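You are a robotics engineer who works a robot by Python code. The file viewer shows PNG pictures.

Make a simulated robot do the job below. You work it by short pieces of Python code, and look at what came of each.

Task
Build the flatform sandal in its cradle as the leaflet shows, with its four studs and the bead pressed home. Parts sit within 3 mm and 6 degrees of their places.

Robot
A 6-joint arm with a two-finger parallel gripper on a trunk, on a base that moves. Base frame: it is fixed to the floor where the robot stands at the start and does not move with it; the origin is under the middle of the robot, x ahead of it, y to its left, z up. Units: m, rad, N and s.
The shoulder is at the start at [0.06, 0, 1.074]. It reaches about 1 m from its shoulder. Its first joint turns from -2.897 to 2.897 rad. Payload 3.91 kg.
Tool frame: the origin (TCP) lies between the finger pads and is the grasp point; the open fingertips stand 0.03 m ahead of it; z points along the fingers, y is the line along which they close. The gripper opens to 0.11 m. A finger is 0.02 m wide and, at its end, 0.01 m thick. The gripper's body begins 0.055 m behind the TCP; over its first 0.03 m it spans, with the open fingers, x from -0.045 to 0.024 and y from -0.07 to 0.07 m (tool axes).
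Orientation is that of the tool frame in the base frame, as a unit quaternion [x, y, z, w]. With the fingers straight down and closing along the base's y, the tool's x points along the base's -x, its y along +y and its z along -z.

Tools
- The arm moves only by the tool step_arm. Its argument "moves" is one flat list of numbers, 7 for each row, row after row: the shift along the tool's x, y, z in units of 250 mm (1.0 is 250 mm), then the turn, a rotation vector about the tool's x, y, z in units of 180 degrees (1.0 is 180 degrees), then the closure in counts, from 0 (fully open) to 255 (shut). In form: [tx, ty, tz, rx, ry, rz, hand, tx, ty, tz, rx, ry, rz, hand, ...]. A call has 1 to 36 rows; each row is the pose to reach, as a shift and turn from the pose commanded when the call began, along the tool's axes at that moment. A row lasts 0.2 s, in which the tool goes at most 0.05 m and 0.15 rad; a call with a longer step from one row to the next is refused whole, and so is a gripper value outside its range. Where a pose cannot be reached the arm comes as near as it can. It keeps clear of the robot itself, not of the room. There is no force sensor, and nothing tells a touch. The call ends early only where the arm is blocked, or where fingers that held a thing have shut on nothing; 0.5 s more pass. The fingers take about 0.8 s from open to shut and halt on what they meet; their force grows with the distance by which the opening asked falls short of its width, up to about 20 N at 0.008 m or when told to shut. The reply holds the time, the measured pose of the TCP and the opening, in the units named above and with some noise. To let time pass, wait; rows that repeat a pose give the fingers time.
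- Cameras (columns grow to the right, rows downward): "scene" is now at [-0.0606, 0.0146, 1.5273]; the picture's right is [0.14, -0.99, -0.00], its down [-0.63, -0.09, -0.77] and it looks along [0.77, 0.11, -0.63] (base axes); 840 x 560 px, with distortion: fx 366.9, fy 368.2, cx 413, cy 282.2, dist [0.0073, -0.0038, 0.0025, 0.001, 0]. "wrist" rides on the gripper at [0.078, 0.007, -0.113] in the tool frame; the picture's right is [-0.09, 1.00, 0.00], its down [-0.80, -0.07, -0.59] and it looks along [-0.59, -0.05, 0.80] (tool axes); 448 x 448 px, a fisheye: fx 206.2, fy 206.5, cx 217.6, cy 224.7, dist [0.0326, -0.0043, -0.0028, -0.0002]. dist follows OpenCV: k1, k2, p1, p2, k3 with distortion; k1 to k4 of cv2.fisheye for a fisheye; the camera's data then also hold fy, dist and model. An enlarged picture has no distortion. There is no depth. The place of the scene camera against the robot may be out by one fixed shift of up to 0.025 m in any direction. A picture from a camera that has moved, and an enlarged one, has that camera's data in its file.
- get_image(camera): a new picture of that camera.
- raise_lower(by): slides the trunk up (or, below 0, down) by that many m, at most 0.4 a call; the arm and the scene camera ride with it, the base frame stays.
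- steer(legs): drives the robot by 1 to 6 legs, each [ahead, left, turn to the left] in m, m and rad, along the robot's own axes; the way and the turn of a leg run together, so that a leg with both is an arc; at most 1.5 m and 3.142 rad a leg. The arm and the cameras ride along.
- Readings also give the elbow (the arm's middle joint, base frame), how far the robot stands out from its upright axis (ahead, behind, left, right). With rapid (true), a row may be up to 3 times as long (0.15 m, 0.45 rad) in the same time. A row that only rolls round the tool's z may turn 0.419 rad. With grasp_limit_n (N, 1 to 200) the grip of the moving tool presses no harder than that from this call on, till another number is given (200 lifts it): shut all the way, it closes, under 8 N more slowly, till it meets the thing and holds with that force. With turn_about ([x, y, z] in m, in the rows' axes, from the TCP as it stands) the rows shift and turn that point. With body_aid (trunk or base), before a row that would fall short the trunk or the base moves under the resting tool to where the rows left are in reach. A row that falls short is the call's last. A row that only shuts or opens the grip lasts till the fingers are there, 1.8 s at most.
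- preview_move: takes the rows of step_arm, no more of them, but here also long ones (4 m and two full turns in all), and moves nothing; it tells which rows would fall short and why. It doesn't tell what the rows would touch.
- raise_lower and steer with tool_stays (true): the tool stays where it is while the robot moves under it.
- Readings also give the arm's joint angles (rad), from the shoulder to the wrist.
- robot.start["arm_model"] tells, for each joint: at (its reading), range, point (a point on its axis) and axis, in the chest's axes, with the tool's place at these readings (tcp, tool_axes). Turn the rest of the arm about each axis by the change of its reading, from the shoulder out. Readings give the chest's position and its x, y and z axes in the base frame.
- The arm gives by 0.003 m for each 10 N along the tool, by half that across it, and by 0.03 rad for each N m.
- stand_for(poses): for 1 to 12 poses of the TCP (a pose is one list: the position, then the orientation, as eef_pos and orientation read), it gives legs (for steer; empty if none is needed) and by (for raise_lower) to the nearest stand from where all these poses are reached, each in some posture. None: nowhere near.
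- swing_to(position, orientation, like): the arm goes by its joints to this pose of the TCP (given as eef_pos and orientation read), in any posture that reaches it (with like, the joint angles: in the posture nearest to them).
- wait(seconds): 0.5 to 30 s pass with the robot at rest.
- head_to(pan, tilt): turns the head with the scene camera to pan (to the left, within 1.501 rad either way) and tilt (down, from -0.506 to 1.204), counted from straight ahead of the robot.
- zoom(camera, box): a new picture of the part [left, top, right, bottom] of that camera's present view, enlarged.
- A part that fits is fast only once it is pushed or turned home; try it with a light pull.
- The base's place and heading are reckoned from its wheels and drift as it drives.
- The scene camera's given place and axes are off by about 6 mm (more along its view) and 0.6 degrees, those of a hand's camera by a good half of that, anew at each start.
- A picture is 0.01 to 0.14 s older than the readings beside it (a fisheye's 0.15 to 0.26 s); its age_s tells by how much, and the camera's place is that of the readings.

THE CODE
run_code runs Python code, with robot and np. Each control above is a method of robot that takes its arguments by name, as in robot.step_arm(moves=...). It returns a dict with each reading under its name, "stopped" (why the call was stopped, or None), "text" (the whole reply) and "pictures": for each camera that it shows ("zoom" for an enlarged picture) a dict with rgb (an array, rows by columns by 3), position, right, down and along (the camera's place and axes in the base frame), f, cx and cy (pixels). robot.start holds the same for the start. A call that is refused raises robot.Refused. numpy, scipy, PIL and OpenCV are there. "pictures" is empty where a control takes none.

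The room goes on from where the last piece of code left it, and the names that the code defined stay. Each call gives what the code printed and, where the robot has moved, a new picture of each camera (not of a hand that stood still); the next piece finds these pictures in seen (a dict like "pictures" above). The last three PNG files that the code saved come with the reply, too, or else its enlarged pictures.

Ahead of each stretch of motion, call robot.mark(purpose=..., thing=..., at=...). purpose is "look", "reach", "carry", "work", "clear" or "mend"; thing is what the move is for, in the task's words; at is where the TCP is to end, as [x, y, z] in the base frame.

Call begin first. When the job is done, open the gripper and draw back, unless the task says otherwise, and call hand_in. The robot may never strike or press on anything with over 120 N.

Request:
begin()

```text
The code runs in /workdir/runs/start0.
clock: 0.0
eef_pos: [0.4417, -0.2344, 1.1098]
orientation: [0.0, 1.0, 0.0, 0.0]
finger_gap: 0.1099
joint angles: [0.405, 0.407, 0.0, 1.524, 0.0, 1.211, -0.405]
elbow: [0.1734, -0.0498, 1.4881]
trunk travel left (down, up): [-0.489, 0.051]
robot x, y, heading: [0.0042, 0.004, 0.004]
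stands out: [0.519, 0.28, 0.28, 0.305]
chest position: [0.0006, -0.0014, 1.0743]
chest axes: [[1.0, 0.0, -0.0007], [0.0, 1.0, 0.0006], [0.0007, -0.0006, 1.0]]
head pan, tilt: [0.143, 0.684]
at 0 s; pictures: scene, wrist
```

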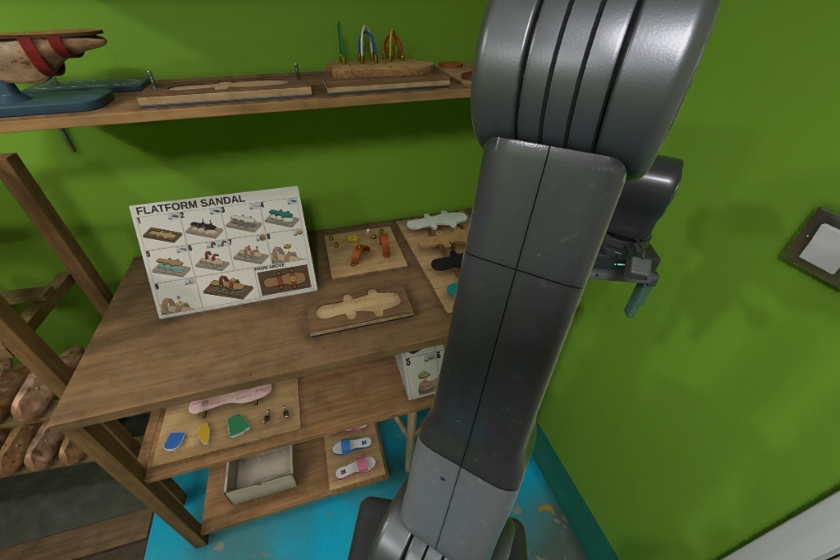

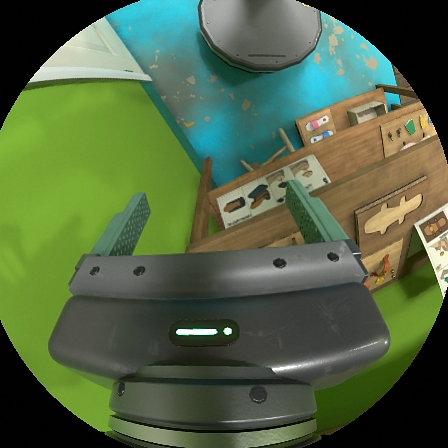

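```python
import json
from PIL import Image
s=robot.start
print({k:(v if k not in('pictures',) else list(v)) for k,v in s.items()})
for k,p in s['pictures'].items(): print(k,{a:b for a,b in p.items() if a!='rgb'})
r=robot.zoom(camera='scene',box=[120,180,330,325]); z=r['pictures']['zoom']; print({a:b for a,b in z.items() if a!='rgb'}, z['rgb'].shape)
r=robot.zoom(camera='scene',box=[300,200,480,345])
```

```text
{'stopped': None, 'text': 'clock: 0.0\neef_pos: [0.4417, -0.2344, 1.1098]\norientation: [0.0, 1.0, 0.0, 0.0]\nfinger_gap: 0.1099\njoint angles: [0.405, 0.407, 0.0, 1.524, 0.0, 1.211, -0.405]\nelbow: [0.1734, -0.0498, 1.4881]\ntrunk travel left (down, up): [-0.489, 0.051]\nrobot x, y, heading: [0.0042, 0.004, 0.004]\nstands out: [0.519, 0.28, 0.28, 0.305]\nchest position: [0.0006, -0.0014, 1.0743]\nchest axes: [[1.0, 0.0, -0.0007], [0.0, 1.0, 0.0006], [0.0007, -0.0006, 1.0]]\nhead pan, tilt: [0.143, 0.684]', 'clock': 0.0, 'eef_pos': [0.4417, -0.2344, 1.1098], 'orientation': [0.0, 1.0, 0.0, 0.0], 'finger_gap': 0.1099, 'joint angles': [0.405, 0.407, 0.0, 1.524, 0.0, 1.211, -0.405], 'elbow': [0.1734, -0.0498, 1.4881], 'trunk travel left (down, up)': [-0.489, 0.051], 'robot x, y, heading': [0.0042, 0.004, 0.004], 'stands out': [0.519, 0.28, 0.28, 0.305], 'chest position': [0.0006, -0.0014, 1.0743], 'chest axes': [[1.0, 0.0, -0.0007], [0.0, 1.0, 0.0006], [0.0007, -0.0006, 1.0]], 'head pan, tilt': [0.143, 0.684], 'pictures': ['scene', 'wrist'], 'arm_model': {'at': [0.40474, 0.40596, 0.0, 1.52437, -0.00017, 1.21126, -0.40474], 'range': [[-2.86234, 2.86234], [-1.46608, 2.05949], [0.0, 0.0], [0.03491, 2.6529], [-2.86234, 2.86234], [-2.00713, 2.00713], [-3.00197, 3.00197]], 'point': [[0.0594, 0.0005, -0.1798], [0.0592, 0.0007, 0.0002], [0.106, -0.0193, 0.1187], [0.1728, -0.0479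, 0.4151], [0.2558, -0.0835, 0.3278], [0.4409, -0.2336, 0.2419], [0.4409, -0.2337, 0.1719]], 'axis': [[0.0007, -0.0006, -1.0], [0.3938, 0.9192, -0.0003], [0.0, 0.0, 0.0], [0.3938, 0.9192, -0.0003], [0.8607, -0.3689, -0.351], [0.3938, 0.9192, -0.0004], [0.0007, -0.0007, -1.0]], 'slides': [False, False, False, False, False, False, False], 'tcp': [0.441, -0.2338, 0.0369], 'tool_axes': [[-1.0, 0.0, -0.0007], [0.0, 1.0, -0.0007], [0.0007, -0.0007, -1.0]]}}
scene {'position': array([-0.0606,  0.0146,  1.5273]), 'right': array([ 1.426e-01, -9.898e-01, -7.000e-04]), 'down': array([-0.6262, -0.0896, -0.7745]), 'along': array([ 0.7665,  0.1109, -0.6326]), 'f': 366.9, 'cx': 413.0, 'cy': 282.2, 'fy': 368.2, 'dist': array([ 0.0073, -0.0038,  0.0025,  0.001 ,  0.    ]), 'model': 'radial', 'age_s': 0.043}
wrist {'position': array([ 0.364 , -0.228 ,  1.2239]), 'right': array([ 0.0876,  0.9961, -0.0011]), 'down': array([ 0.8013, -0.0698,  0.5941]), 'along': array([ 0.5918, -0.0529, -0.8044]), 'f': 206.2, 'cx': 217.6, 'cy': 224.7, 'fy': 206.5, 'dist': array([ 0.0326, -0.0043, -0.0028, -0.0002]), 'model': 'fisheye', 'age_s': 0.235}
{'position': array([-0.0606,  0.0146,  1.5273]), 'right': array([ 1.426e-01, -9.898e-01, -7.000e-04]), 'down': array([-0.6262, -0.0896, -0.7745]), 'along': array([ 0.7665,  0.1109, -0.6326]), 'f': 1427.5, 'cx': 1151.6, 'cy': 398.5, 'age_s': 0.043} (564, 840, 3)
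at 0 s; pictures: 002_zoom.png, 003_zoom.png
```

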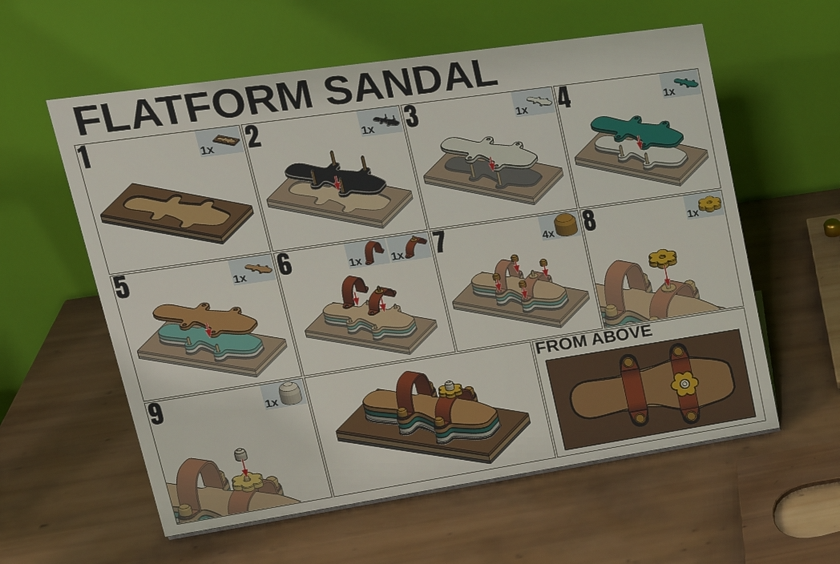

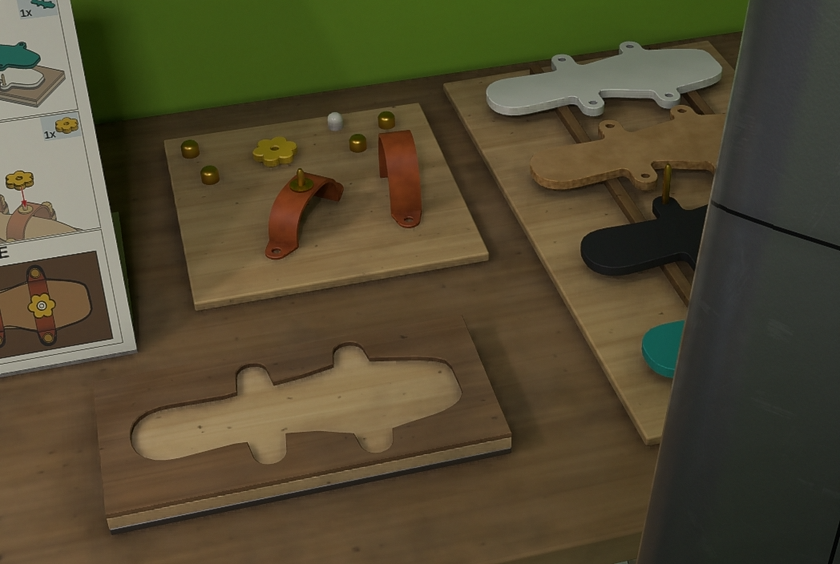

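```python
r=robot.zoom(camera='scene',box=[130,195,230,262])
r=robot.zoom(camera='scene',box=[215,190,315,257])
r=robot.zoom(camera='scene',box=[140,235,240,302])
```

```text
at 0 s; pictures: 004_zoom.png, 005_zoom.png, 006_zoom.png
```

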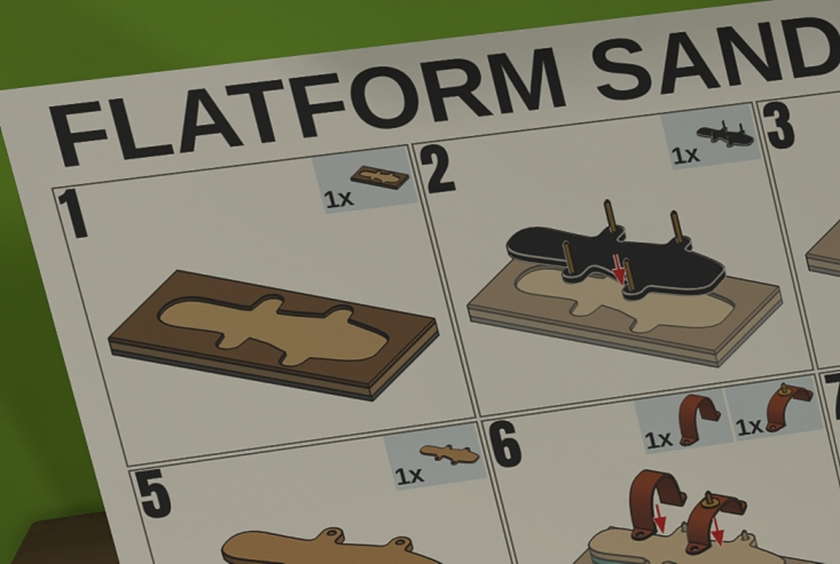

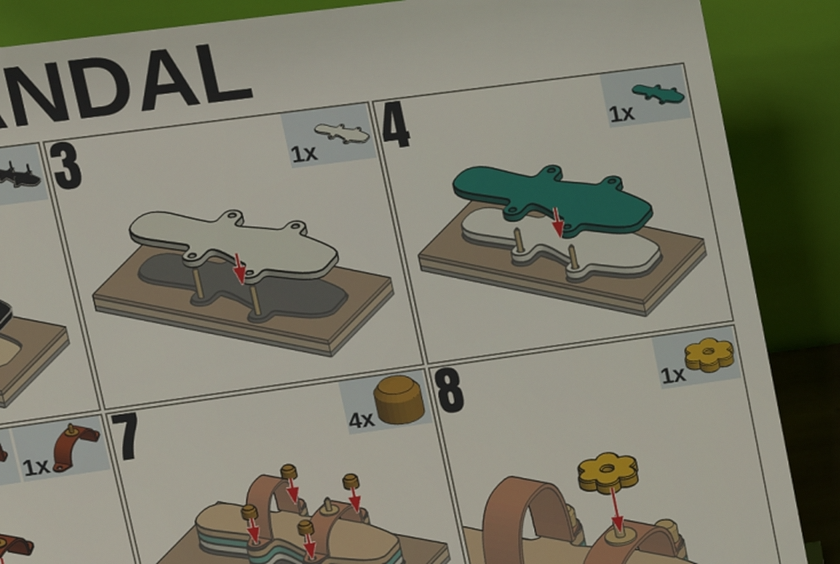

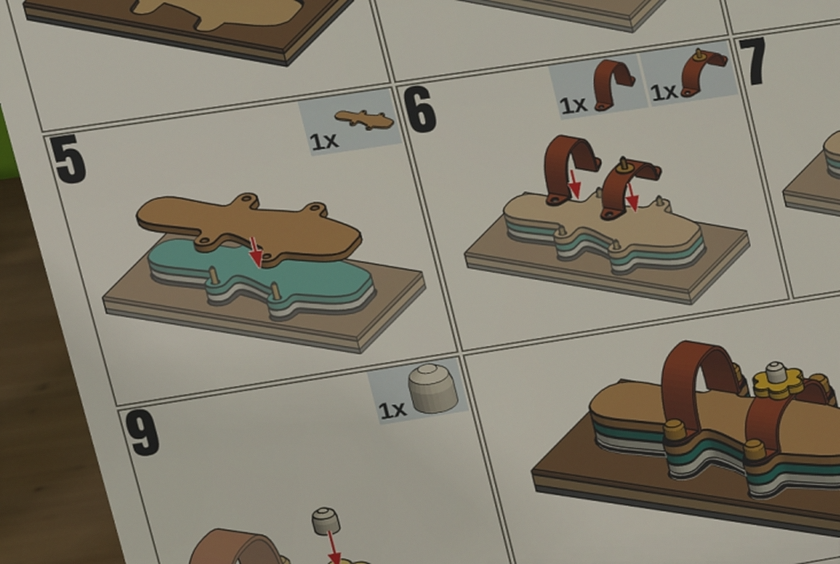

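```python
r=robot.zoom(camera='scene',box=[220,225,320,300])
r=robot.zoom(camera='scene',box=[150,260,260,325])
r=robot.zoom(camera='scene',box=[320,215,415,280])
```

```text
at 0 s; pictures: 007_zoom.png, 008_zoom.png, 009_zoom.png
```

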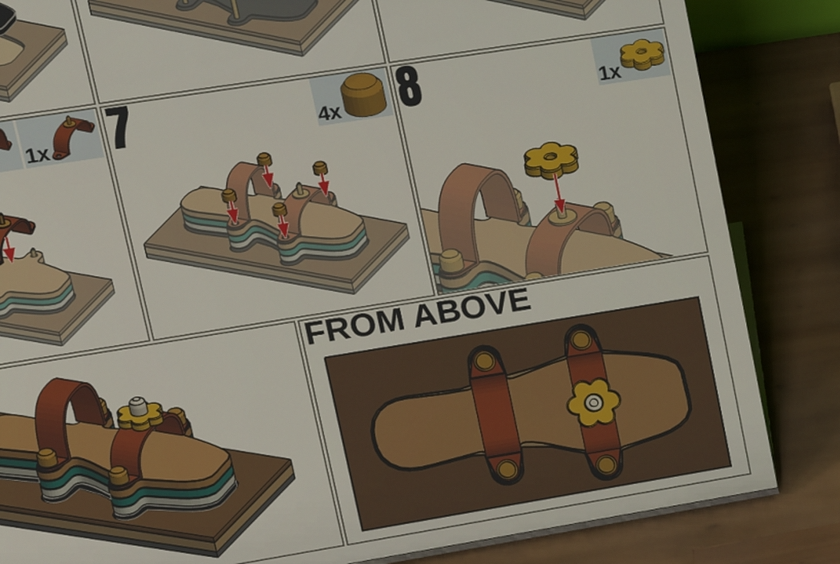

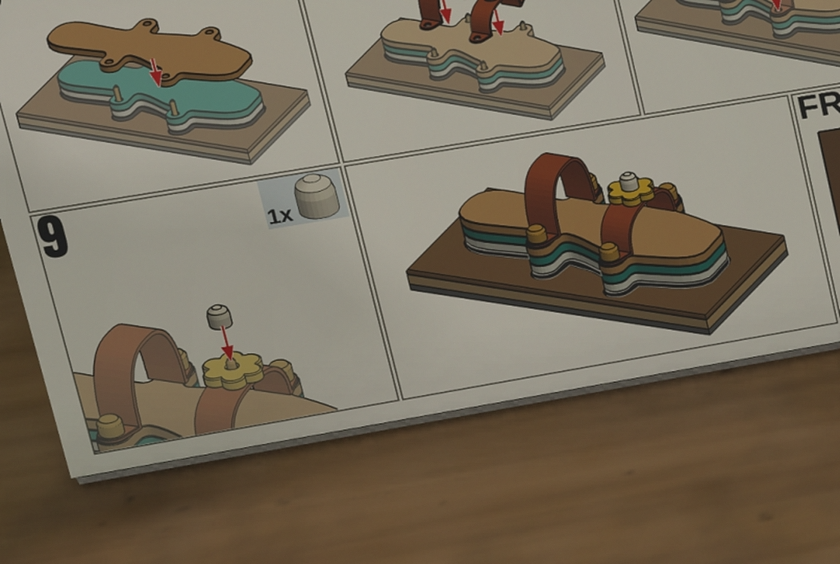

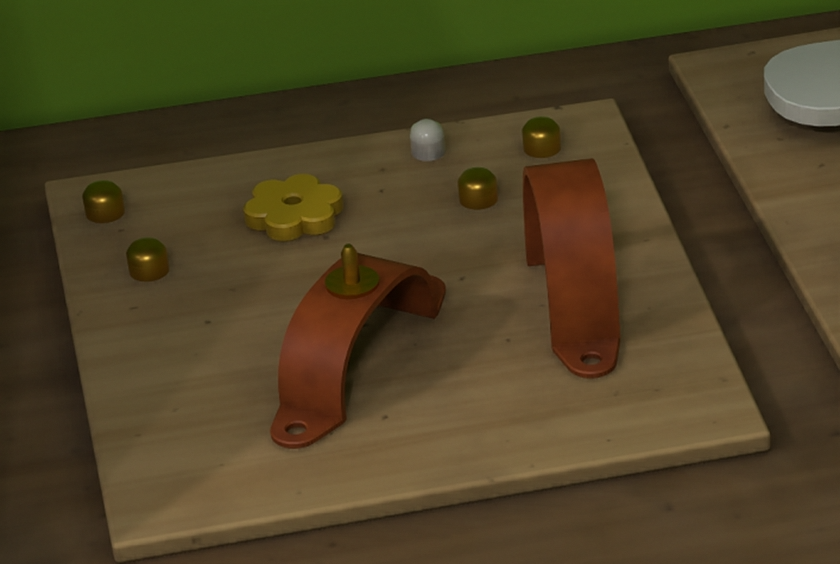

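```python
r=robot.zoom(camera='wrist',box=[320,140,448,300]); zw=r['pictures']['zoom']; print({a:b for a,b in zw.items() if a!='rgb'}, zw['rgb'].shape)
r=robot.zoom(camera='scene',box=[295,270,425,345]); zs=r['pictures']['zoom']; print({a:b for a,b in zs.items() if a!='rgb'}, zs['rgb'].shape)
r=robot.zoom(camera='wrist',box=[170,130,370,290]); z=r['pictures']['zoom']
```

```text
{'position': array([ 0.364 , -0.228 ,  1.2239]), 'right': array([ 0.0876,  0.9961, -0.0011]), 'down': array([ 0.8013, -0.0698,  0.5941]), 'along': array([ 0.5918, -0.0529, -0.8044]), 'f': 104.5, 'cx': 223.8, 'cy': 223.8, 'age_s': 0.235} (448, 448, 3)
{'position': array([-0.0606,  0.0146,  1.5273]), 'right': array([ 1.426e-01, -9.898e-01, -7.000e-04]), 'down': array([-0.6262, -0.0896, -0.7745]), 'along': array([ 0.7665,  0.1109, -0.6326]), 'f': 2370.0, 'cx': 762.2, 'cy': 119.9, 'age_s': 0.043} (564, 840, 3)
at 0 s; pictures: 010_zoom.png, 011_zoom.png, 012_zoom.png
```

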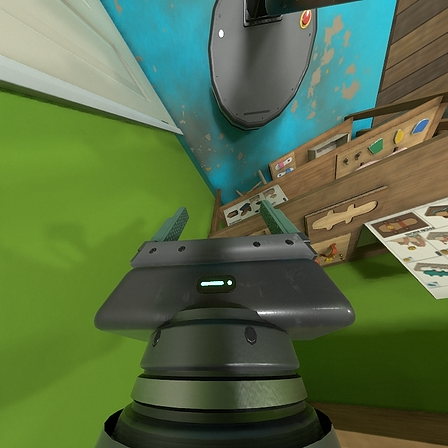

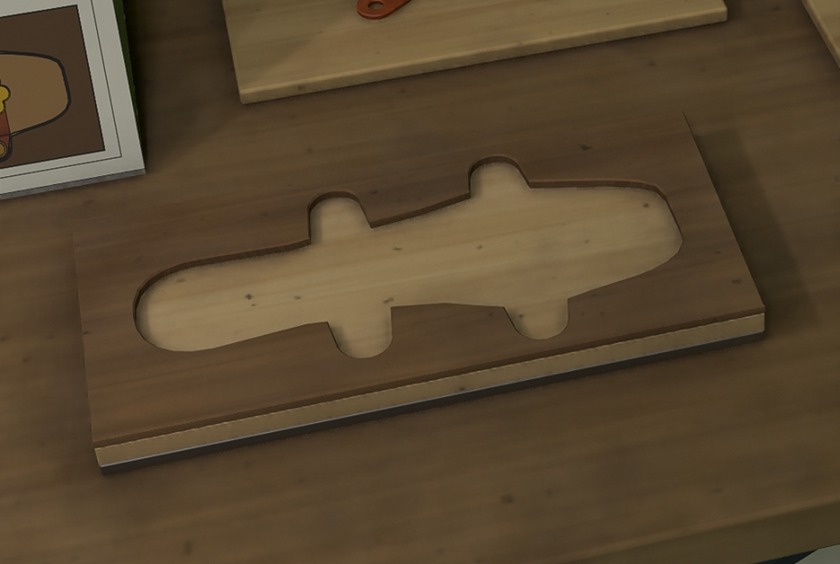

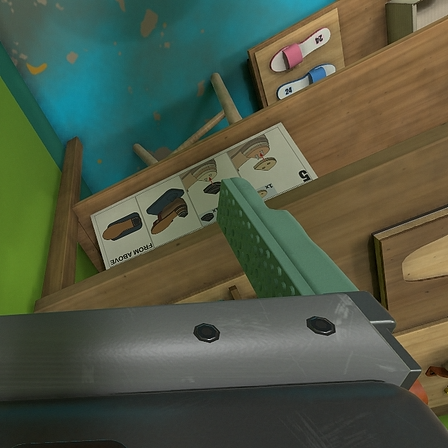

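```python
import cv2
from scipy.spatial.transform import Rotation as Rot
from scipy.optimize import least_squares
def camR(p):
    M=np.array([p['right'],p['down'],p['along']],float).T
    U,S,Vt=np.linalg.svd(M); return U@Vt
def Kof(p): return np.array([[p['f'],0,p['cx']],[0,p.get('fy',p['f']),p['cy']],[0,0,1.]])
def unproj(p,uv):
    uv=np.asarray(uv,float).reshape(-1,2); K=Kof(p); m=p.get('model')
    if m=='fisheye':
        x=(uv[:,0]-p['cx'])/K[0,0]; y=(uv[:,1]-p['cy'])/K[1,1]; td=np.hypot(x,y); k=p['dist']; t=td.copy()
        for i in range(20):
            t=t-(t*(1+k[0]*t**2+k[1]*t**4+k[2]*t**6+k[3]*t**8)-td)/(1+3*k[0]*t**2+5*k[1]*t**4+7*k[2]*t**6+9*k[3]*t**8)
        s_=np.sin(t)/np.maximum(td,1e-9); d=np.c_[x*s_,y*s_,np.cos(t)]
    elif m=='radial':
        n=cv2.undistortPoints(uv.reshape(-1,1,2),K,np.array(p['dist'],float)).reshape(-1,2); d=np.c_[n,np.ones(len(n))]
    else:
        d=np.c_[(uv[:,0]-p['cx'])/K[0,0],(uv[:,1]-p['cy'])/K[1,1],np.ones(len(uv))]
    return d/np.linalg.norm(d,axis=1,keepdims=True)
def projc(p,X):
    X=np.asarray(X,float).reshape(-1,3); K=Kof(p); m=p.get('model')
    if m=='fisheye':
        r=np.hypot(X[:,0],X[:,1]); t=np.arctan2(r,X[:,2]); k=p['dist']; td=t*(1+k[0]*t**2+k[1]*t**4+k[2]*t**6+k[3]*t**8)
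        s_=td/np.maximum(r,1e-12); x=X[:,0]*s_; y=X[:,1]*s_
    else:
        x=X[:,0]/X[:,2]; y=X[:,1]/X[:,2]
        if m=='radial':
            k1,k2,p1,p2,k3=p['dist']; r2=x*x+y*y; c=1+k1*r2+k2*r2**2+k3*r2**3
            x,y=x*c+2*p1*x*y+p2*(r2+2*x*x), y*c+p1*(r2+2*y*y)+2*p2*x*y
    return np.c_[K[0,0]*x+K[0,2],K[1,1]*y+K[1,2]]
def rays(p,uv): return np.array(p['position'],float),unproj(p,uv)@camR(p).T
def proj(p,P): return projc(p,(np.asarray(P,float).reshape(-1,3)-p['position'])@camR(p))
def onz(p,uv,z):
    o,d=rays(p,uv); return o+d*((z-o[2])/d[:,2])[:,None]
def tri(obs):
    A=np.zeros((3,3));b=np.zeros(3);L=[]
    for p,uv in obs:
        o,d=rays(p,uv); d=d[0]; M=np.eye(3)-np.outer(d,d); A+=M;b+=M@o;L.append((o,M))
    X=np.linalg.solve(A,b); return X,[round(float(np.linalg.norm(M@(X-o))),4) for o,M in L]
def zoom(cam,box): return robot.zoom(camera=cam,box=[int(round(b)) for b in box])['pictures']['zoom']
def save(img,name,scale=1):
    im=Image.fromarray(np.asarray(img).astype(np.uint8))
    if scale!=1: im=im.resize((int(im.width*scale),int(im.height*scale)),Image.BICUBIC)
    im.save(name)
np.set_printoptions(precision=4,suppress=True,linewidth=150)
zw=zoom('wrist',[350,170,432,250]); print({a:b for a,b in zw.items() if a!='rgb'})
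save(zw['rgb'],'a.png',2)
```

```text
{'position': array([ 0.364 , -0.228 ,  1.2239]), 'right': array([ 0.0876,  0.9961, -0.0011]), 'down': array([ 0.8013, -0.0698,  0.5941]), 'along': array([ 0.5918, -0.0529, -0.8044]), 'f': 479.5, 'cx': -353.6, 'cy': 280.1, 'age_s': 0.235}
at 0 s; pictures: a.png
```

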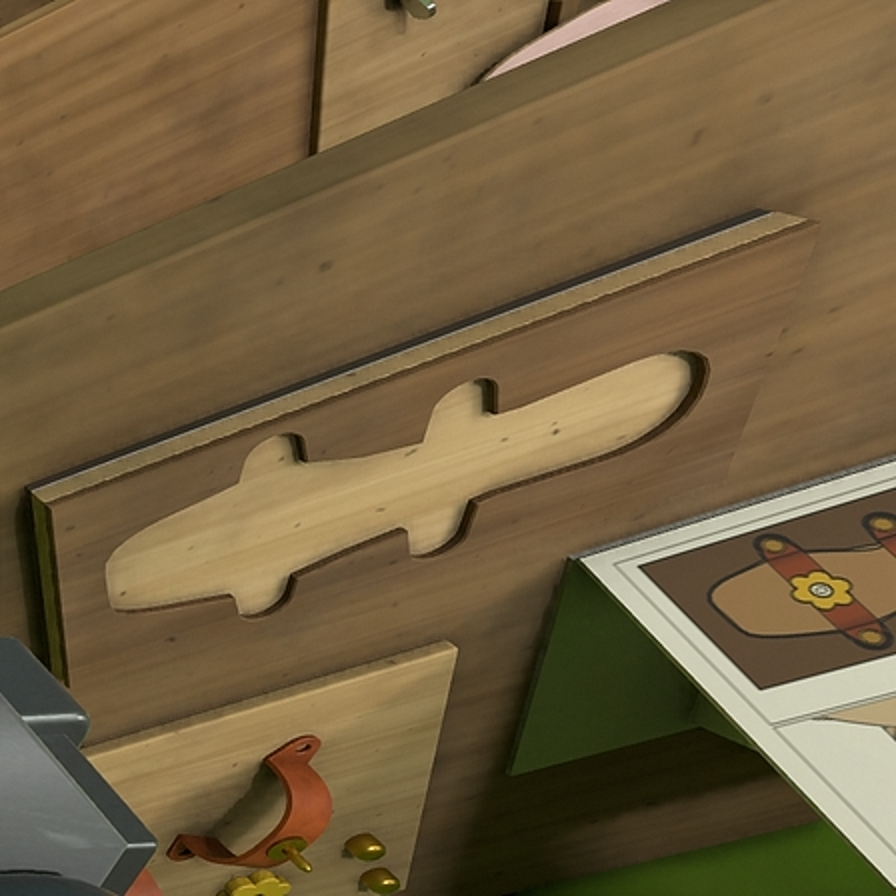

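```python
def h(u,v,s=2): return ((u+.5)/s-.5,(v+.5)/s-.5)
prs={'k1':((249,297),h(556,431)),'k2':((646,205),h(122,594)),'k3':((479,246),h(297,525)),'k4':((737,281),h(70,527)),'tab':((507,499),h(325,266)),'FL':((93,443),h(820,222)),'FR':((764,306),h(51,507)),'tray':((241,95),h(457,650))}
for k,(a,b) in prs.items(): print(k,*tri([(zs,a),(zw,b)]))
sc=robot.start['pictures']['scene']
```

```text
k1 [0.6304 0.3342 0.8325] [0.0017, 0.0017]
k2 [0.7163 0.1792 0.8289] [0.0018, 0.0018]
k3 [0.6771 0.2457 0.8306] [0.002, 0.002]
k4 [0.6656 0.1302 0.8352] [0.0025, 0.0025]
tab [0.5481 0.2041 0.8161] [0.0027, 0.0027]
FL [0.5362 0.367  0.8374] [0.0018, 0.0018]
FR [0.6528 0.1167 0.8347] [0.0024, 0.0024]
tray [0.7772 0.3867 0.8224] [0.0002, 0.0002]
at 0 s; pictures: none, as the robot has not moved
```

```python
def ortho(p,c,z,w,hh,res,ang=0.):
    # picture: up = direction ang (ahead), right = to the right of it
    a=np.array([np.cos(ang),np.sin(ang),0]); r=np.array([np.sin(ang),-np.cos(ang),0])
    W=int(w/res);H=int(hh/res); U,V=np.meshgrid((np.arange(W)-W/2)*res,(H/2-np.arange(H))*res)
    P=np.array([c[0],c[1],z])+U[...,None]*r+V[...,None]*a
    uv=proj(p,P.reshape(-1,3)).reshape(H,W,2).astype(np.float32)
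    return cv2.remap(p['rgb'],uv[...,0],uv[...,1],cv2.INTER_CUBIC)
im=ortho(sc,(0.6,0.2),0.815,1.6,1.4,0.002).copy()
for x in np.arange(0,1.3,0.1):
    v=int(350-(x-.6)/.002); cv2.line(im,(0,v),(800,v),(255,255,255),1); cv2.putText(im,'%.1f'%x,(0,v),0,0.4,(255,255,0))
for y in np.arange(-.5,1.0,0.1):
    u=int(400-(y-.2)/.002); cv2.line(im,(u,0),(u,700),(255,255,255),1); cv2.putText(im,'%.1f'%y,(u,12),0,0.4,(255,255,0))
save(im,'a.png')
print(onz(sc,[(48,427),(440,338),(135,257),(470,208)],0.815))
```

```text
[[ 0.2304  0.8225  0.815 ]
 [ 0.5875  0.038   0.815 ]
 [ 0.8048  1.0829  0.815 ]
 [ 1.3073 -0.0224  0.815 ]]
at 0 s; pictures: a.png
```

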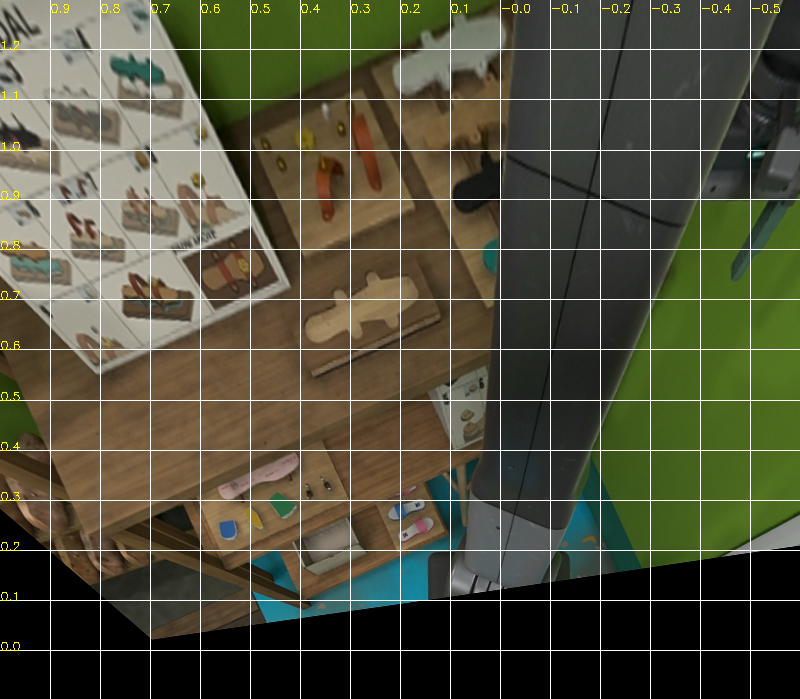

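```python
z1=zoom('scene',[130,330,470,558])
z2=zoom('wrist',[280,70,420,190]); save(z2['rgb'],'b.png',2)
z3=zoom('wrist',[180,10,330,130]); save(z3['rgb'],'c.png',2)
save(z1['rgb'],'a.png')
```

```text
at 0 s; pictures: b.png, c.png, a.png
```

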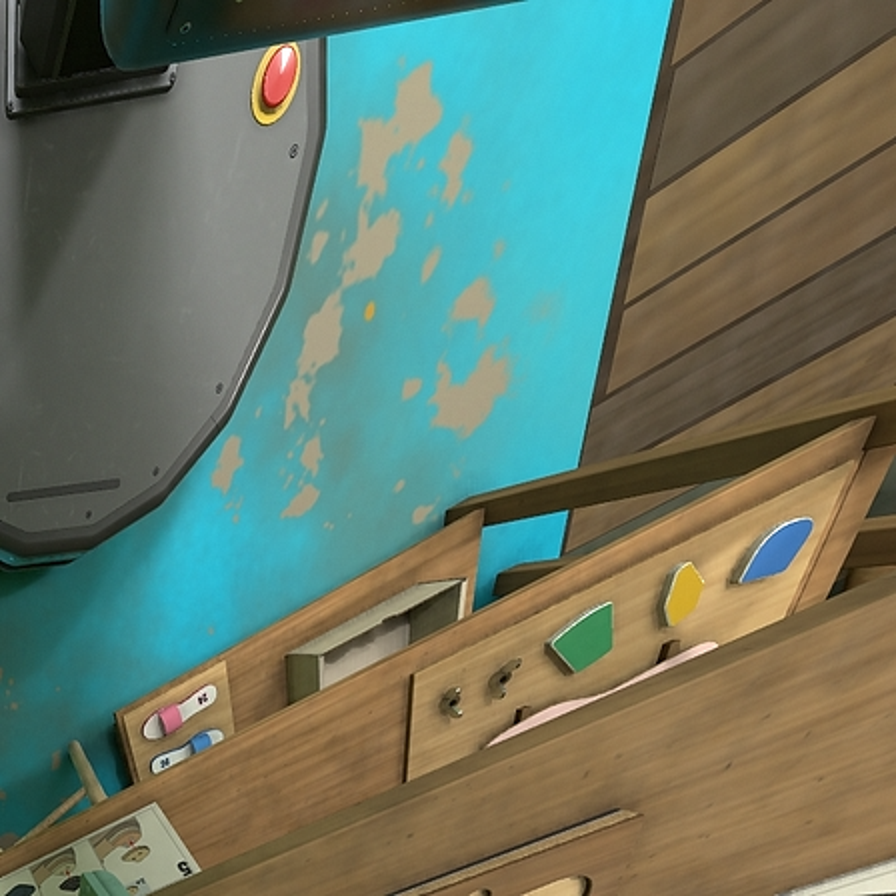

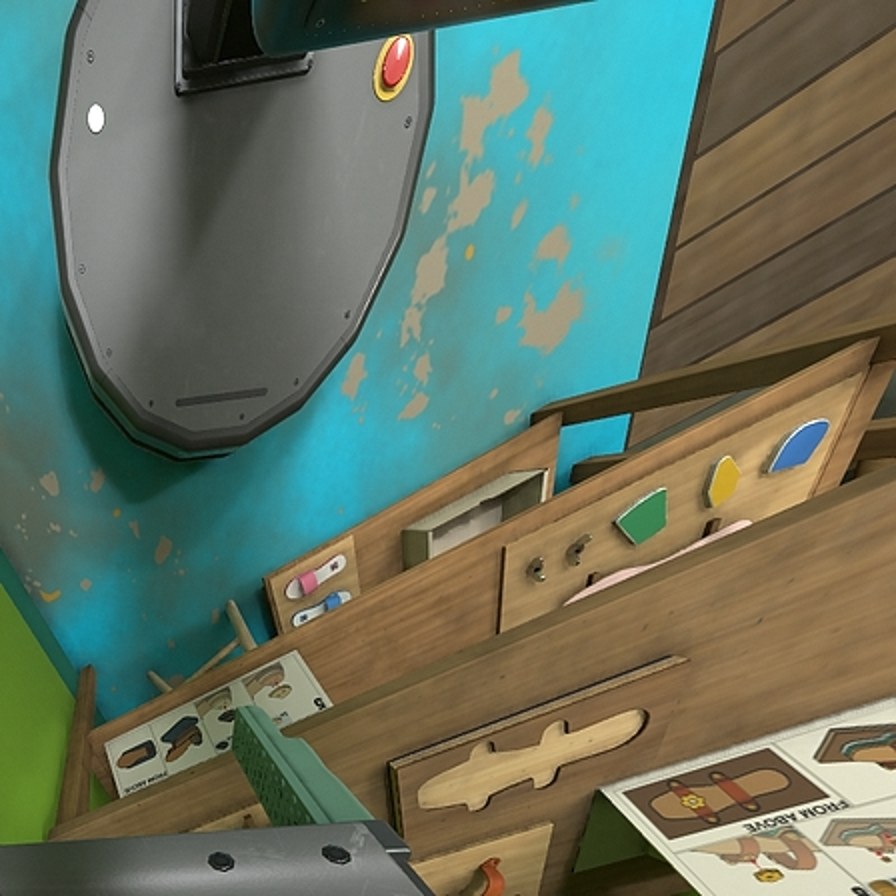

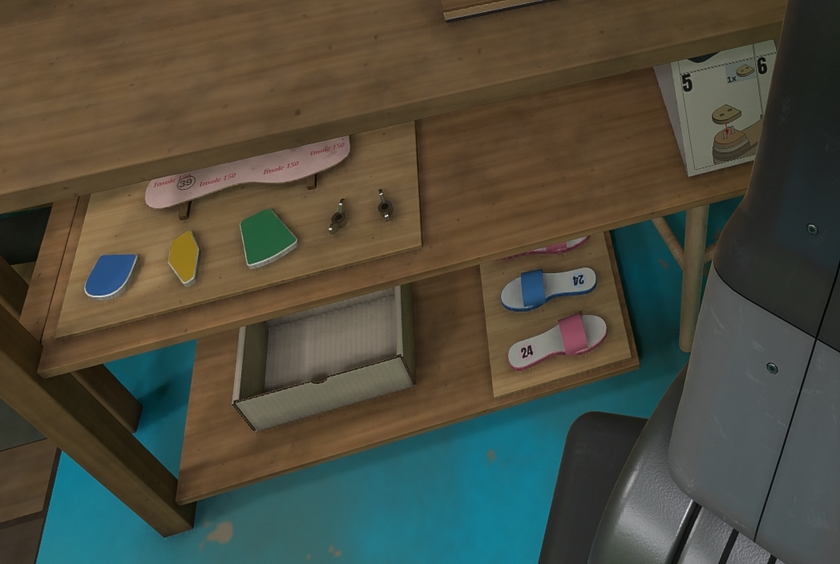

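```python
ang=np.radians(24.7); A=np.array([np.cos(ang),np.sin(ang),0]); B=np.array([-np.sin(ang),np.cos(ang),0]); Z=np.array([0,0,1.])
def ab(P): P=np.asarray(P); return np.stack([P@A,P@B,P[...,2]],-1)
for k,o in {'midL':[(z1,(37,374)),(z2,h(876,418))],'lowL':[(z1,(176,499)),(z2,h(484,511))],'lowR':[(z1,(639,364)),(z2,h(117,713))],'midtray':[(z1,(422,245)),(z2,h(415,675))],'leaf':[(z1,(688,175)),(z2,h(156,802))],'stool':[(z1,(685,351)),(z2,h(74,742))]}.items():
    X,e=tri(o); print(k,ab(X),e)
print('floor right wall',ab(onz(z3,[h(0,545),h(75,690),h(88,665)],0)))
print('floor right wall sc',ab(onz(sc,[(535,462),(585,555)],0)))
print('bench corner',ab(onz(z3,[h(50,838)],0.815)))
print('back wall',ab(onz(sc,[(320,230),(400,219)],0.815)))
for uv in [(240,78),(240,108),(440,92),(440,100)]:
    o,d=rays(sc,uv); print(uv,[ab(o+d[0]*(aa-o@A)/(d[0]@A)) for aa in (1.17,1.0,0.95)])
print('white',ab(onz(sc,[(437,219)],0.84)),'studs',ab(onz(sc,[(331,236),(381,229)],0.83)))
```

```text
midL [0.5728 0.6127 0.484 ] [0.0001, 0.0001]
lowL [0.577  0.6116 0.0697] [0.0019, 0.0019]
lowR [ 0.5652 -0.0483  0.0756] [0.0038, 0.0038]
midtray [0.5985 0.1969 0.4942] [0.0021, 0.0021]
leaf [ 0.5998 -0.14    0.4896] [0.0044, 0.0044]
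stool [ 0.6017 -0.1319 -0.0161] [0.0049, 0.0049]
floor right wall [[ 0.1412 -0.6447  0.    ]
 [ 0.5948 -0.6883  0.    ]
 [ 0.544  -0.605   0.    ]]
floor right wall sc [[ 0.4884 -0.6414  0.    ]
 [ 0.1625 -0.6389  0.    ]]
bench corner [[ 0.5338 -0.6284  0.815 ]]
back wall [[ 1.1796  0.036   0.815 ]
 [ 1.1732 -0.2702  0.815 ]]
(240, 78) [array([1.17  , 0.1723, 1.3252]), array([1.    , 0.1536, 1.3534]), array([0.95  , 0.1481, 1.3617])]
(240, 108) [array([1.17  , 0.1933, 1.2503]), array([1.    , 0.1717, 1.2889]), array([0.95  , 0.1653, 1.3003])]
(440, 92) [array([ 1.17  , -0.4124,  1.2546]), array([ 1.    , -0.3495,  1.2926]), array([ 0.95  , -0.331 ,  1.3038])]
(440, 100) [array([ 1.17  , -0.4136,  1.2309]), array([ 1.    , -0.3505,  1.2723]), array([ 0.95  , -0.332 ,  1.2844])]
white [[ 1.0906 -0.3924  0.84  ]] studs [[ 1.1011  0.0024  0.83  ]
 [ 1.0968 -0.1783  0.83  ]]
at 0 s; pictures: none, as the robot has not moved
```

```python
import time
save(ortho(zs,(0.665,0.275),0.835,0.33,0.2,0.0003,ang),'a.png')
z4=zoom('scene',[385,200,480,315])
save(ortho(z4,0.9*A-0.35*B,0.843,0.35,0.6,0.0006,ang),'b.png')
print('stool2',ab(onz(z3,[h(152,672),h(232,600)],0)))
for zz in (0.2,0.25,0.3,0.35):
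    P=onz(sc if 0 else robot.start['pictures']['wrist'],[(200,15),(212,45),(240,62),(275,64),(308,48),(320,20)],zz); print(zz,np.hypot(P[:,0],P[:,1]))
for zz in (0.8,0.85,0.9): print(onz(sc,[(362,498),(350,555),(522,520)],zz))
```

```text
stool2 [[ 0.6697 -0.4315  0.    ]
 [ 0.5924 -0.1306  0.    ]]
0.2 [0.2733 0.2711 0.2564 0.2418 0.2541 0.2836]
0.25 [0.2702 0.2766 0.2648 0.2459 0.2435 0.258 ]
0.3 [0.2684 0.2824 0.2732 0.2507 0.2348 0.2338]
0.35 [0.268  0.2886 0.2816 0.2563 0.2283 0.2113]
[[ 0.1958  0.1461  0.8   ]
 [ 0.11    0.1444  0.8   ]
 [ 0.2019 -0.1389  0.8   ]]
[[ 0.1782  0.1371  0.85  ]
 [ 0.0983  0.1355  0.85  ]
 [ 0.1839 -0.1283  0.85  ]]
[[ 0.1606  0.128   0.9   ]
 [ 0.0866  0.1266  0.9   ]
 [ 0.1658 -0.1178  0.9   ]]
at 0 s; pictures: a.png, b.png
```

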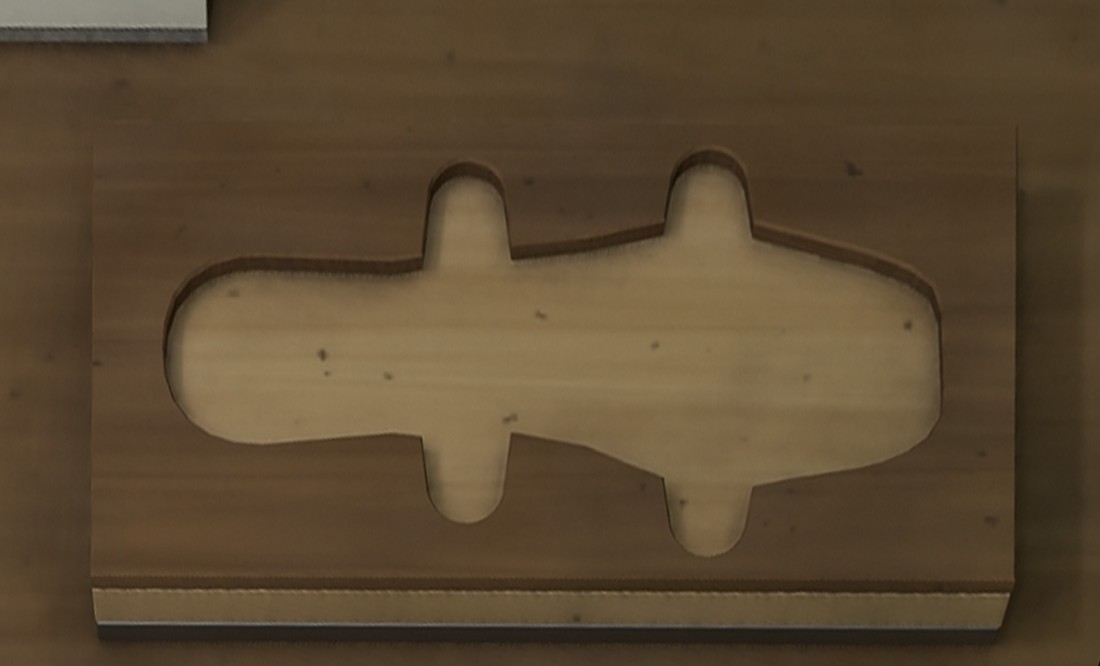

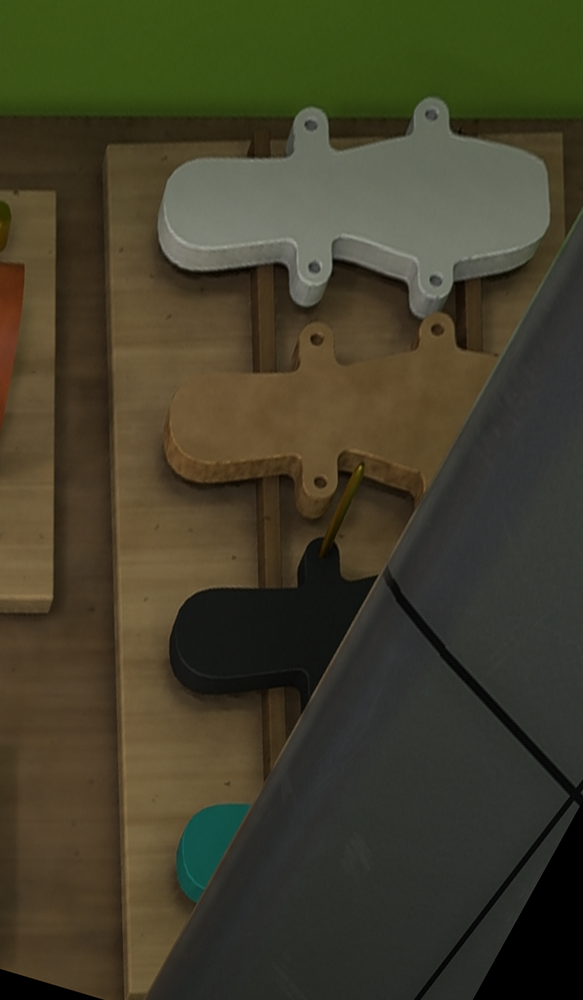

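```python
o1,d1=rays(sc,(522,521)); o2,d2=rays(z3,h(256,48))
t=np.linalg.solve(np.c_[d1[0,:2],-d2[0,:2]],(o2-o1)[:2]); print(o1+d1[0]*t[0],o2+d2[0]*t[1])
print('edge wrist',ab(onz(zw,[h(0,328),h(770,0)],0.816)))
print('edge scene',ab(onz(z1,[(10,193),(400,100),(770,22)],0.816)))
am=robot.start['arm_model']; Q0=np.array(am['at']); AX=np.array(am['axis']); PT=np.array(am['point']); RNG=np.array(am['range'])
def fk(q,allp=False):
    T=np.eye(4); pts=[]
    for i in range(7):
        pts.append(T[:3,:3]@PT[i]+T[:3,3])
        if i==2: continue
        R=Rot.from_rotvec(AX[i]/np.linalg.norm(AX[i])*(q[i]-Q0[i])).as_matrix(); M=np.eye(4); M[:3,:3]=R; M[:3,3]=PT[i]-R@PT[i]; T=T@M
    p=T[:3,:3]@np.array(am['tcp'])+T[:3,3]; R=T[:3,:3]@np.array(am['tool_axes']).T
    return (p,R,np.array(pts)) if allp else (p,R)
def ik(p,R,chest,head,q0=Q0):
    Rc=Rot.from_euler('z',head).as_matrix(); pc=Rc.T@(p-chest); Rr=Rc.T@R; idx=[0,1,3,4,5,6]
    def f(x):
        q=np.zeros(7); q[idx]=x; a,b=fk(q); return np.r_[a-pc,0.2*Rot.from_matrix(b.T@Rr).as_rotvec()]
    s=least_squares(f,np.clip(np.array(q0)[idx],RNG[idx,0]+1e-3,RNG[idx,1]-1e-3),bounds=(RNG[idx,0],RNG[idx,1])); q=np.zeros(7); q[idx]=s.x
    return q,np.linalg.norm(s.fun)
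def Rdown(xang,tilt=0.):
    x=np.array([np.cos(xang),np.sin(xang),0]); z=np.array([0,0,-1.]); R=np.c_[x,np.cross(z,x),z]
    return R@Rot.from_euler('y',-tilt).as_matrix()
hd=ang-np.radians(35); ch=0.276*A-0.236*B+1.074*Z
for n,(a_,b_,z_,xa,ti) in {'white':(1.078,-.41,.87,90,0),'whiteup':(1.078,-.41,.95,90,0),'teal':(.67,-.41,.87,90,0),'cradle':(.72,-.04,.87,90,0),'stud':(1.09,0,.86,180,15),'stud2':(1.04,-0.02,.86,180,0),'cr':(.67,-.04,.9,180,15)}.items():
    print(n,*ik(a_*A+b_*B+z_*Z,Rdown(ang+np.radians(xa),np.radians(ti)),ch,hd))
print(ch,hd)
```

```text
[ 0.2856 -0.1888  0.5625] [ 0.2856 -0.1888  1.0649]
edge wrist [[ 0.5411 -0.1697  0.816 ]
 [ 0.5432  0.0916  0.816 ]]
edge scene [[ 0.5512  0.4918  0.816 ]
 [ 0.5571  0.1598  0.816 ]
 [ 0.5502 -0.2158  0.816 ]]
white [-0.5116  1.4219  0.      0.3258  0.0008  1.3942  1.4713] 4.831752214085094e-08
whiteup [-0.5115  1.3352  0.      0.2867  0.0008  1.52    1.4713] 3.653781931052028e-12
teal [-0.4     0.7548  0.      1.9445  0.0019  0.4427  1.3581] 7.975427561513049e-09
cradle [-1.2802  0.8393  0.      1.6905  0.0014  0.6115  2.2388] 4.1925985378074253e-10
stud [-1.0577  1.4302  0.      0.3791 -0.125   1.0982  0.4908] 6.214475245469728e-13
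stud2 [-1.0327  1.4019  0.      0.3984  0.0009  1.3412  0.4216] 3.3152799641867933e-09
cr [-1.4023  0.7034  0.      2.0609 -0.7771  0.2645  1.5336] 1.487228891342302e-10
[ 0.3494 -0.0991  1.074 ] -0.17976891295541592
at 0 s; pictures: none, as the robot has not moved
```

```python
for i in range(3):
    r=robot.get_image(camera='wrist'); print({k:v for k,v in r.items() if k not in('pictures',)}, r['pictures']['wrist']['position'])
from scipy.spatial.transform import Slerp
from scipy.interpolate import PchipInterpolator
CMD=[np.array(robot.start['eef_pos']),Rot.from_quat(robot.start['orientation']).as_matrix(),0.]
LOG=[]
def cnt(gap): return float(np.clip(255*(1-gap/0.11),0,255))
def rows_of(poses):
    p0,R0,_=CMD; out=[]
    for p,R,g in poses: out+=list(R0.T@(p-p0)/0.25)+list(Rot.from_matrix(R0.T@R).as_rotvec()/np.pi)+[g]
    return [float(x) for x in out]
def path(wps,R1=None,g1=None,v=0.04,w=0.12,blend=0.03,rspan=(0,1),gspan=(0,1),vend=0.008,vstart=0.012,acc=0.012):
    p0,R0,g0=CMD; R1=R0 if R1 is None else R1; g1=g0 if g1 is None else g1
    P=[p0]+[np.array(x,float) for x in wps]; pts=[P[0]]
    for i in range(1,len(P)-1):
        l0=np.linalg.norm(P[i]-P[i-1]); l1=np.linalg.norm(P[i+1]-P[i])
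        a=P[i]+(P[i-1]-P[i])/l0*min(blend,l0/2); b=P[i]+(P[i+1]-P[i])/l1*min(blend,l1/2)
        for t in np.linspace(0,1,12): pts.append((1-t)**2*a+2*t*(1-t)*P[i]+t*t*b)
    pts.append(P[-1]); pts=np.array(pts); S=np.r_[0,np.cumsum(np.linalg.norm(np.diff(pts,axis=0),axis=1)+1e-9)]; L=S[-1]
    rv=Rot.from_matrix(R0.T@R1).as_rotvec(); th=np.linalg.norm(rv)
    ss=np.linspace(0,L,600); vm=np.minimum(v,np.minimum(np.sqrt(vstart**2+2*acc*ss),np.sqrt(vend**2+2*acc*(L-ss))))
    def sm(u,sp): x=np.clip((u-sp[0])/(sp[1]-sp[0]),0,1); return 0.5*x+0.5*x*x*(3-2*x)
    dth=np.abs(np.gradient(sm(ss/L,rspan)*th,ss)); vm=np.minimum(vm,w/np.maximum(dth,1e-9))
    T=np.r_[0,np.cumsum(np.diff(ss)/vm[1:])]; n=max(1,int(np.ceil(T[-1]-1e-6))); sk=np.interp(np.arange(1,n+1)/n*T[-1],T,ss)
    return [(np.array([np.interp(s_,S,pts[:,j]) for j in range(3)]),R0@Rot.from_rotvec(rv*sm(s_/L,rspan)).as_matrix(),float(g0+(g1-g0)*np.clip((s_/L-gspan[0])/(gspan[1]-gspan[0]),0,1))) for s_ in sk]
def run(poses,**kw):
    global LAST
    r=robot.step_arm(moves=rows_of(poses),**kw); CMD[:]=[poses[-1][0].copy(),poses[-1][1].copy(),poses[-1][2]]; LAST=r; LOG.append((list(CMD),r))
    Rm=Rot.from_quat(r['orientation']).as_matrix()
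    print('n',len(poses),'t',r['clock'],'stop',r['stopped'],'ab',ab(r['eef_pos']),'err mm',np.round(1000*ab(np.array(r['eef_pos'])-CMD[0]),1),'rot deg',np.round(np.degrees(Rot.from_matrix(Rm@CMD[1].T).as_rotvec()),2),'gap',r['finger_gap'])
    if r['stopped']: print(r['text'])
    return r
def prev(poses): print(robot.preview_move(moves=rows_of(poses))['text'])
ps=path([[0.518,0.149,1.0]],Rdown(np.radians(125)),cnt(0.085)); print(len(ps)); prev(ps)
```

```text
{'stopped': None, 'text': 'taken', 'taken': ''} [ 0.364  -0.228   1.2239]
{'stopped': None, 'text': 'taken', 'taken': ''} [ 0.364  -0.228   1.2239]
{'stopped': None, 'text': 'taken', 'taken': ''} [ 0.364  -0.228   1.2239]
13
every row is in reach
at 0 s; pictures: scene, wrist
```

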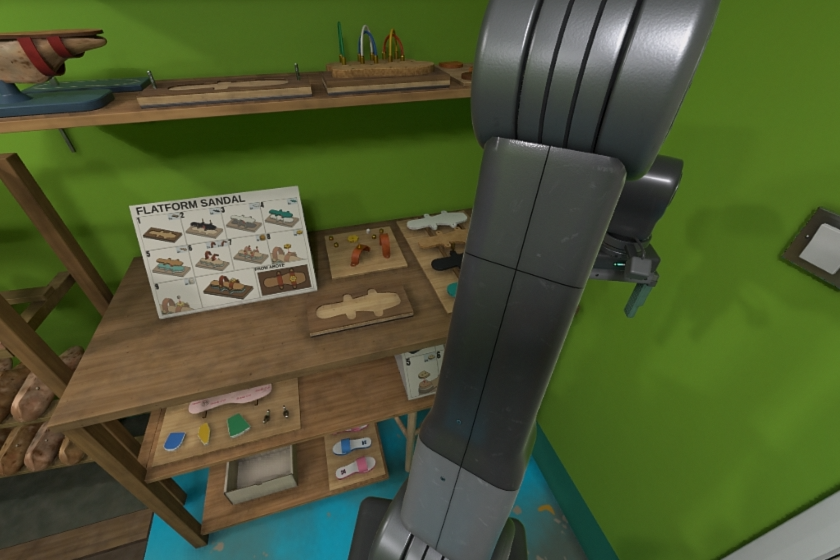

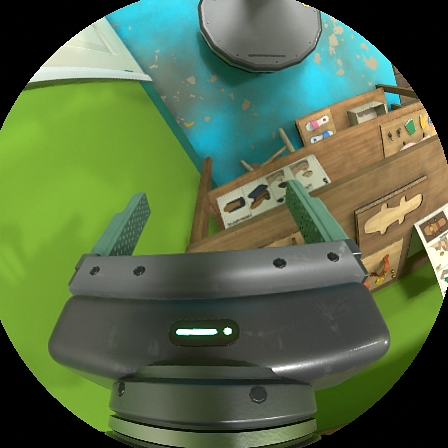

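```python
def mosaic(cam,box,mag=6,f=None):
    base=robot.get_image(camera=cam)['pictures'][cam]; H0,W0=base['rgb'].shape[:2]
    tw,th=W0/mag,H0/mag; l,t,r_,b=box; f=f or base['f']*mag
    ov=0.8
    nx=max(1,int(np.ceil((r_-l-tw)/(tw*ov)))+1); ny=max(1,int(np.ceil((b-t-th)/(th*ov)))+1)
    e=np.linspace(0,1,9); E=np.r_[np.c_[l+e*(r_-l),0*e+t],np.c_[l+e*(r_-l),0*e+b],np.c_[0*e+l,t+e*(b-t)],np.c_[0*e+r_,t+e*(b-t)]]
    d=unproj(base,E); n=d[:,:2]/d[:,2:]
    x0,x1,y0,y1=np.median(n[18:27,0]),np.median(n[27:,0]),np.median(n[:9,1]),np.median(n[9:18,1])
    W,H=int((x1-x0)*f),int((y1-y0)*f); cx,cy=-x0*f,-y0*f
    acc=np.zeros((H,W,3),np.float32); wt=np.zeros((H,W),np.float32)
    for x in (np.linspace(l,r_-tw,nx) if nx>1 else [(l+r_-tw)/2]):
        for y in (np.linspace(t,b-th,ny) if ny>1 else [(t+b-th)/2]):
            z=zoom(cam,[max(0,x),max(0,y),min(W0,x+tw),min(H0,y+th)]); s_=f/z['f']
            M=np.array([[s_,0,cx-s_*z['cx']],[0,s_,cy-s_*z['cy']]]); hh,ww=z['rgb'].shape[:2]
            w_=np.outer(np.minimum(np.arange(hh),np.arange(hh)[::-1]),np.minimum(np.arange(ww),np.arange(ww)[::-1])).astype(np.float32)
            w_=np.maximum(w_-300,0)/s_**4*(z['rgb'].max(2)>0)
            w2=cv2.warpAffine(w_.astype(np.float32),M,(W,H)); acc+=cv2.warpAffine(z['rgb'].astype(np.float32),M,(W,H),flags=cv2.INTER_CUBIC,borderMode=cv2.BORDER_REPLICATE)*w2[...,None]; wt+=w2
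    out={k:np.array(z[k]) for k in('position','right','down','along')}; out.update(f=f,cx=cx,cy=cy,rgb=np.clip(acc/np.maximum(wt,1e-6)[...,None],0,255).astype(np.uint8),cam=cam,cmd=[np.copy(c) for c in CMD])
    return out
t0=time.time()
V={}
V['w0']=mosaic('wrist',[80,130,350,290],5); print(V['w0']['rgb'].shape,time.time()-t0)
V['s0']=mosaic('scene',[290,200,480,345],6); print(V['s0']['rgb'].shape,time.time()-t0)
V['s0g']=mosaic('scene',[570,230,690,325],6)
save(V['w0']['rgb'],'a.png'); save(V['s0']['rgb'],'b.png'); save(V['s0g']['rgb'],'c.png')
```

```text
(874, 1584, 3) 3.797057867050171
(866, 1140, 3) 6.8264429569244385
at 0 s; pictures: a.png, b.png, c.png
```

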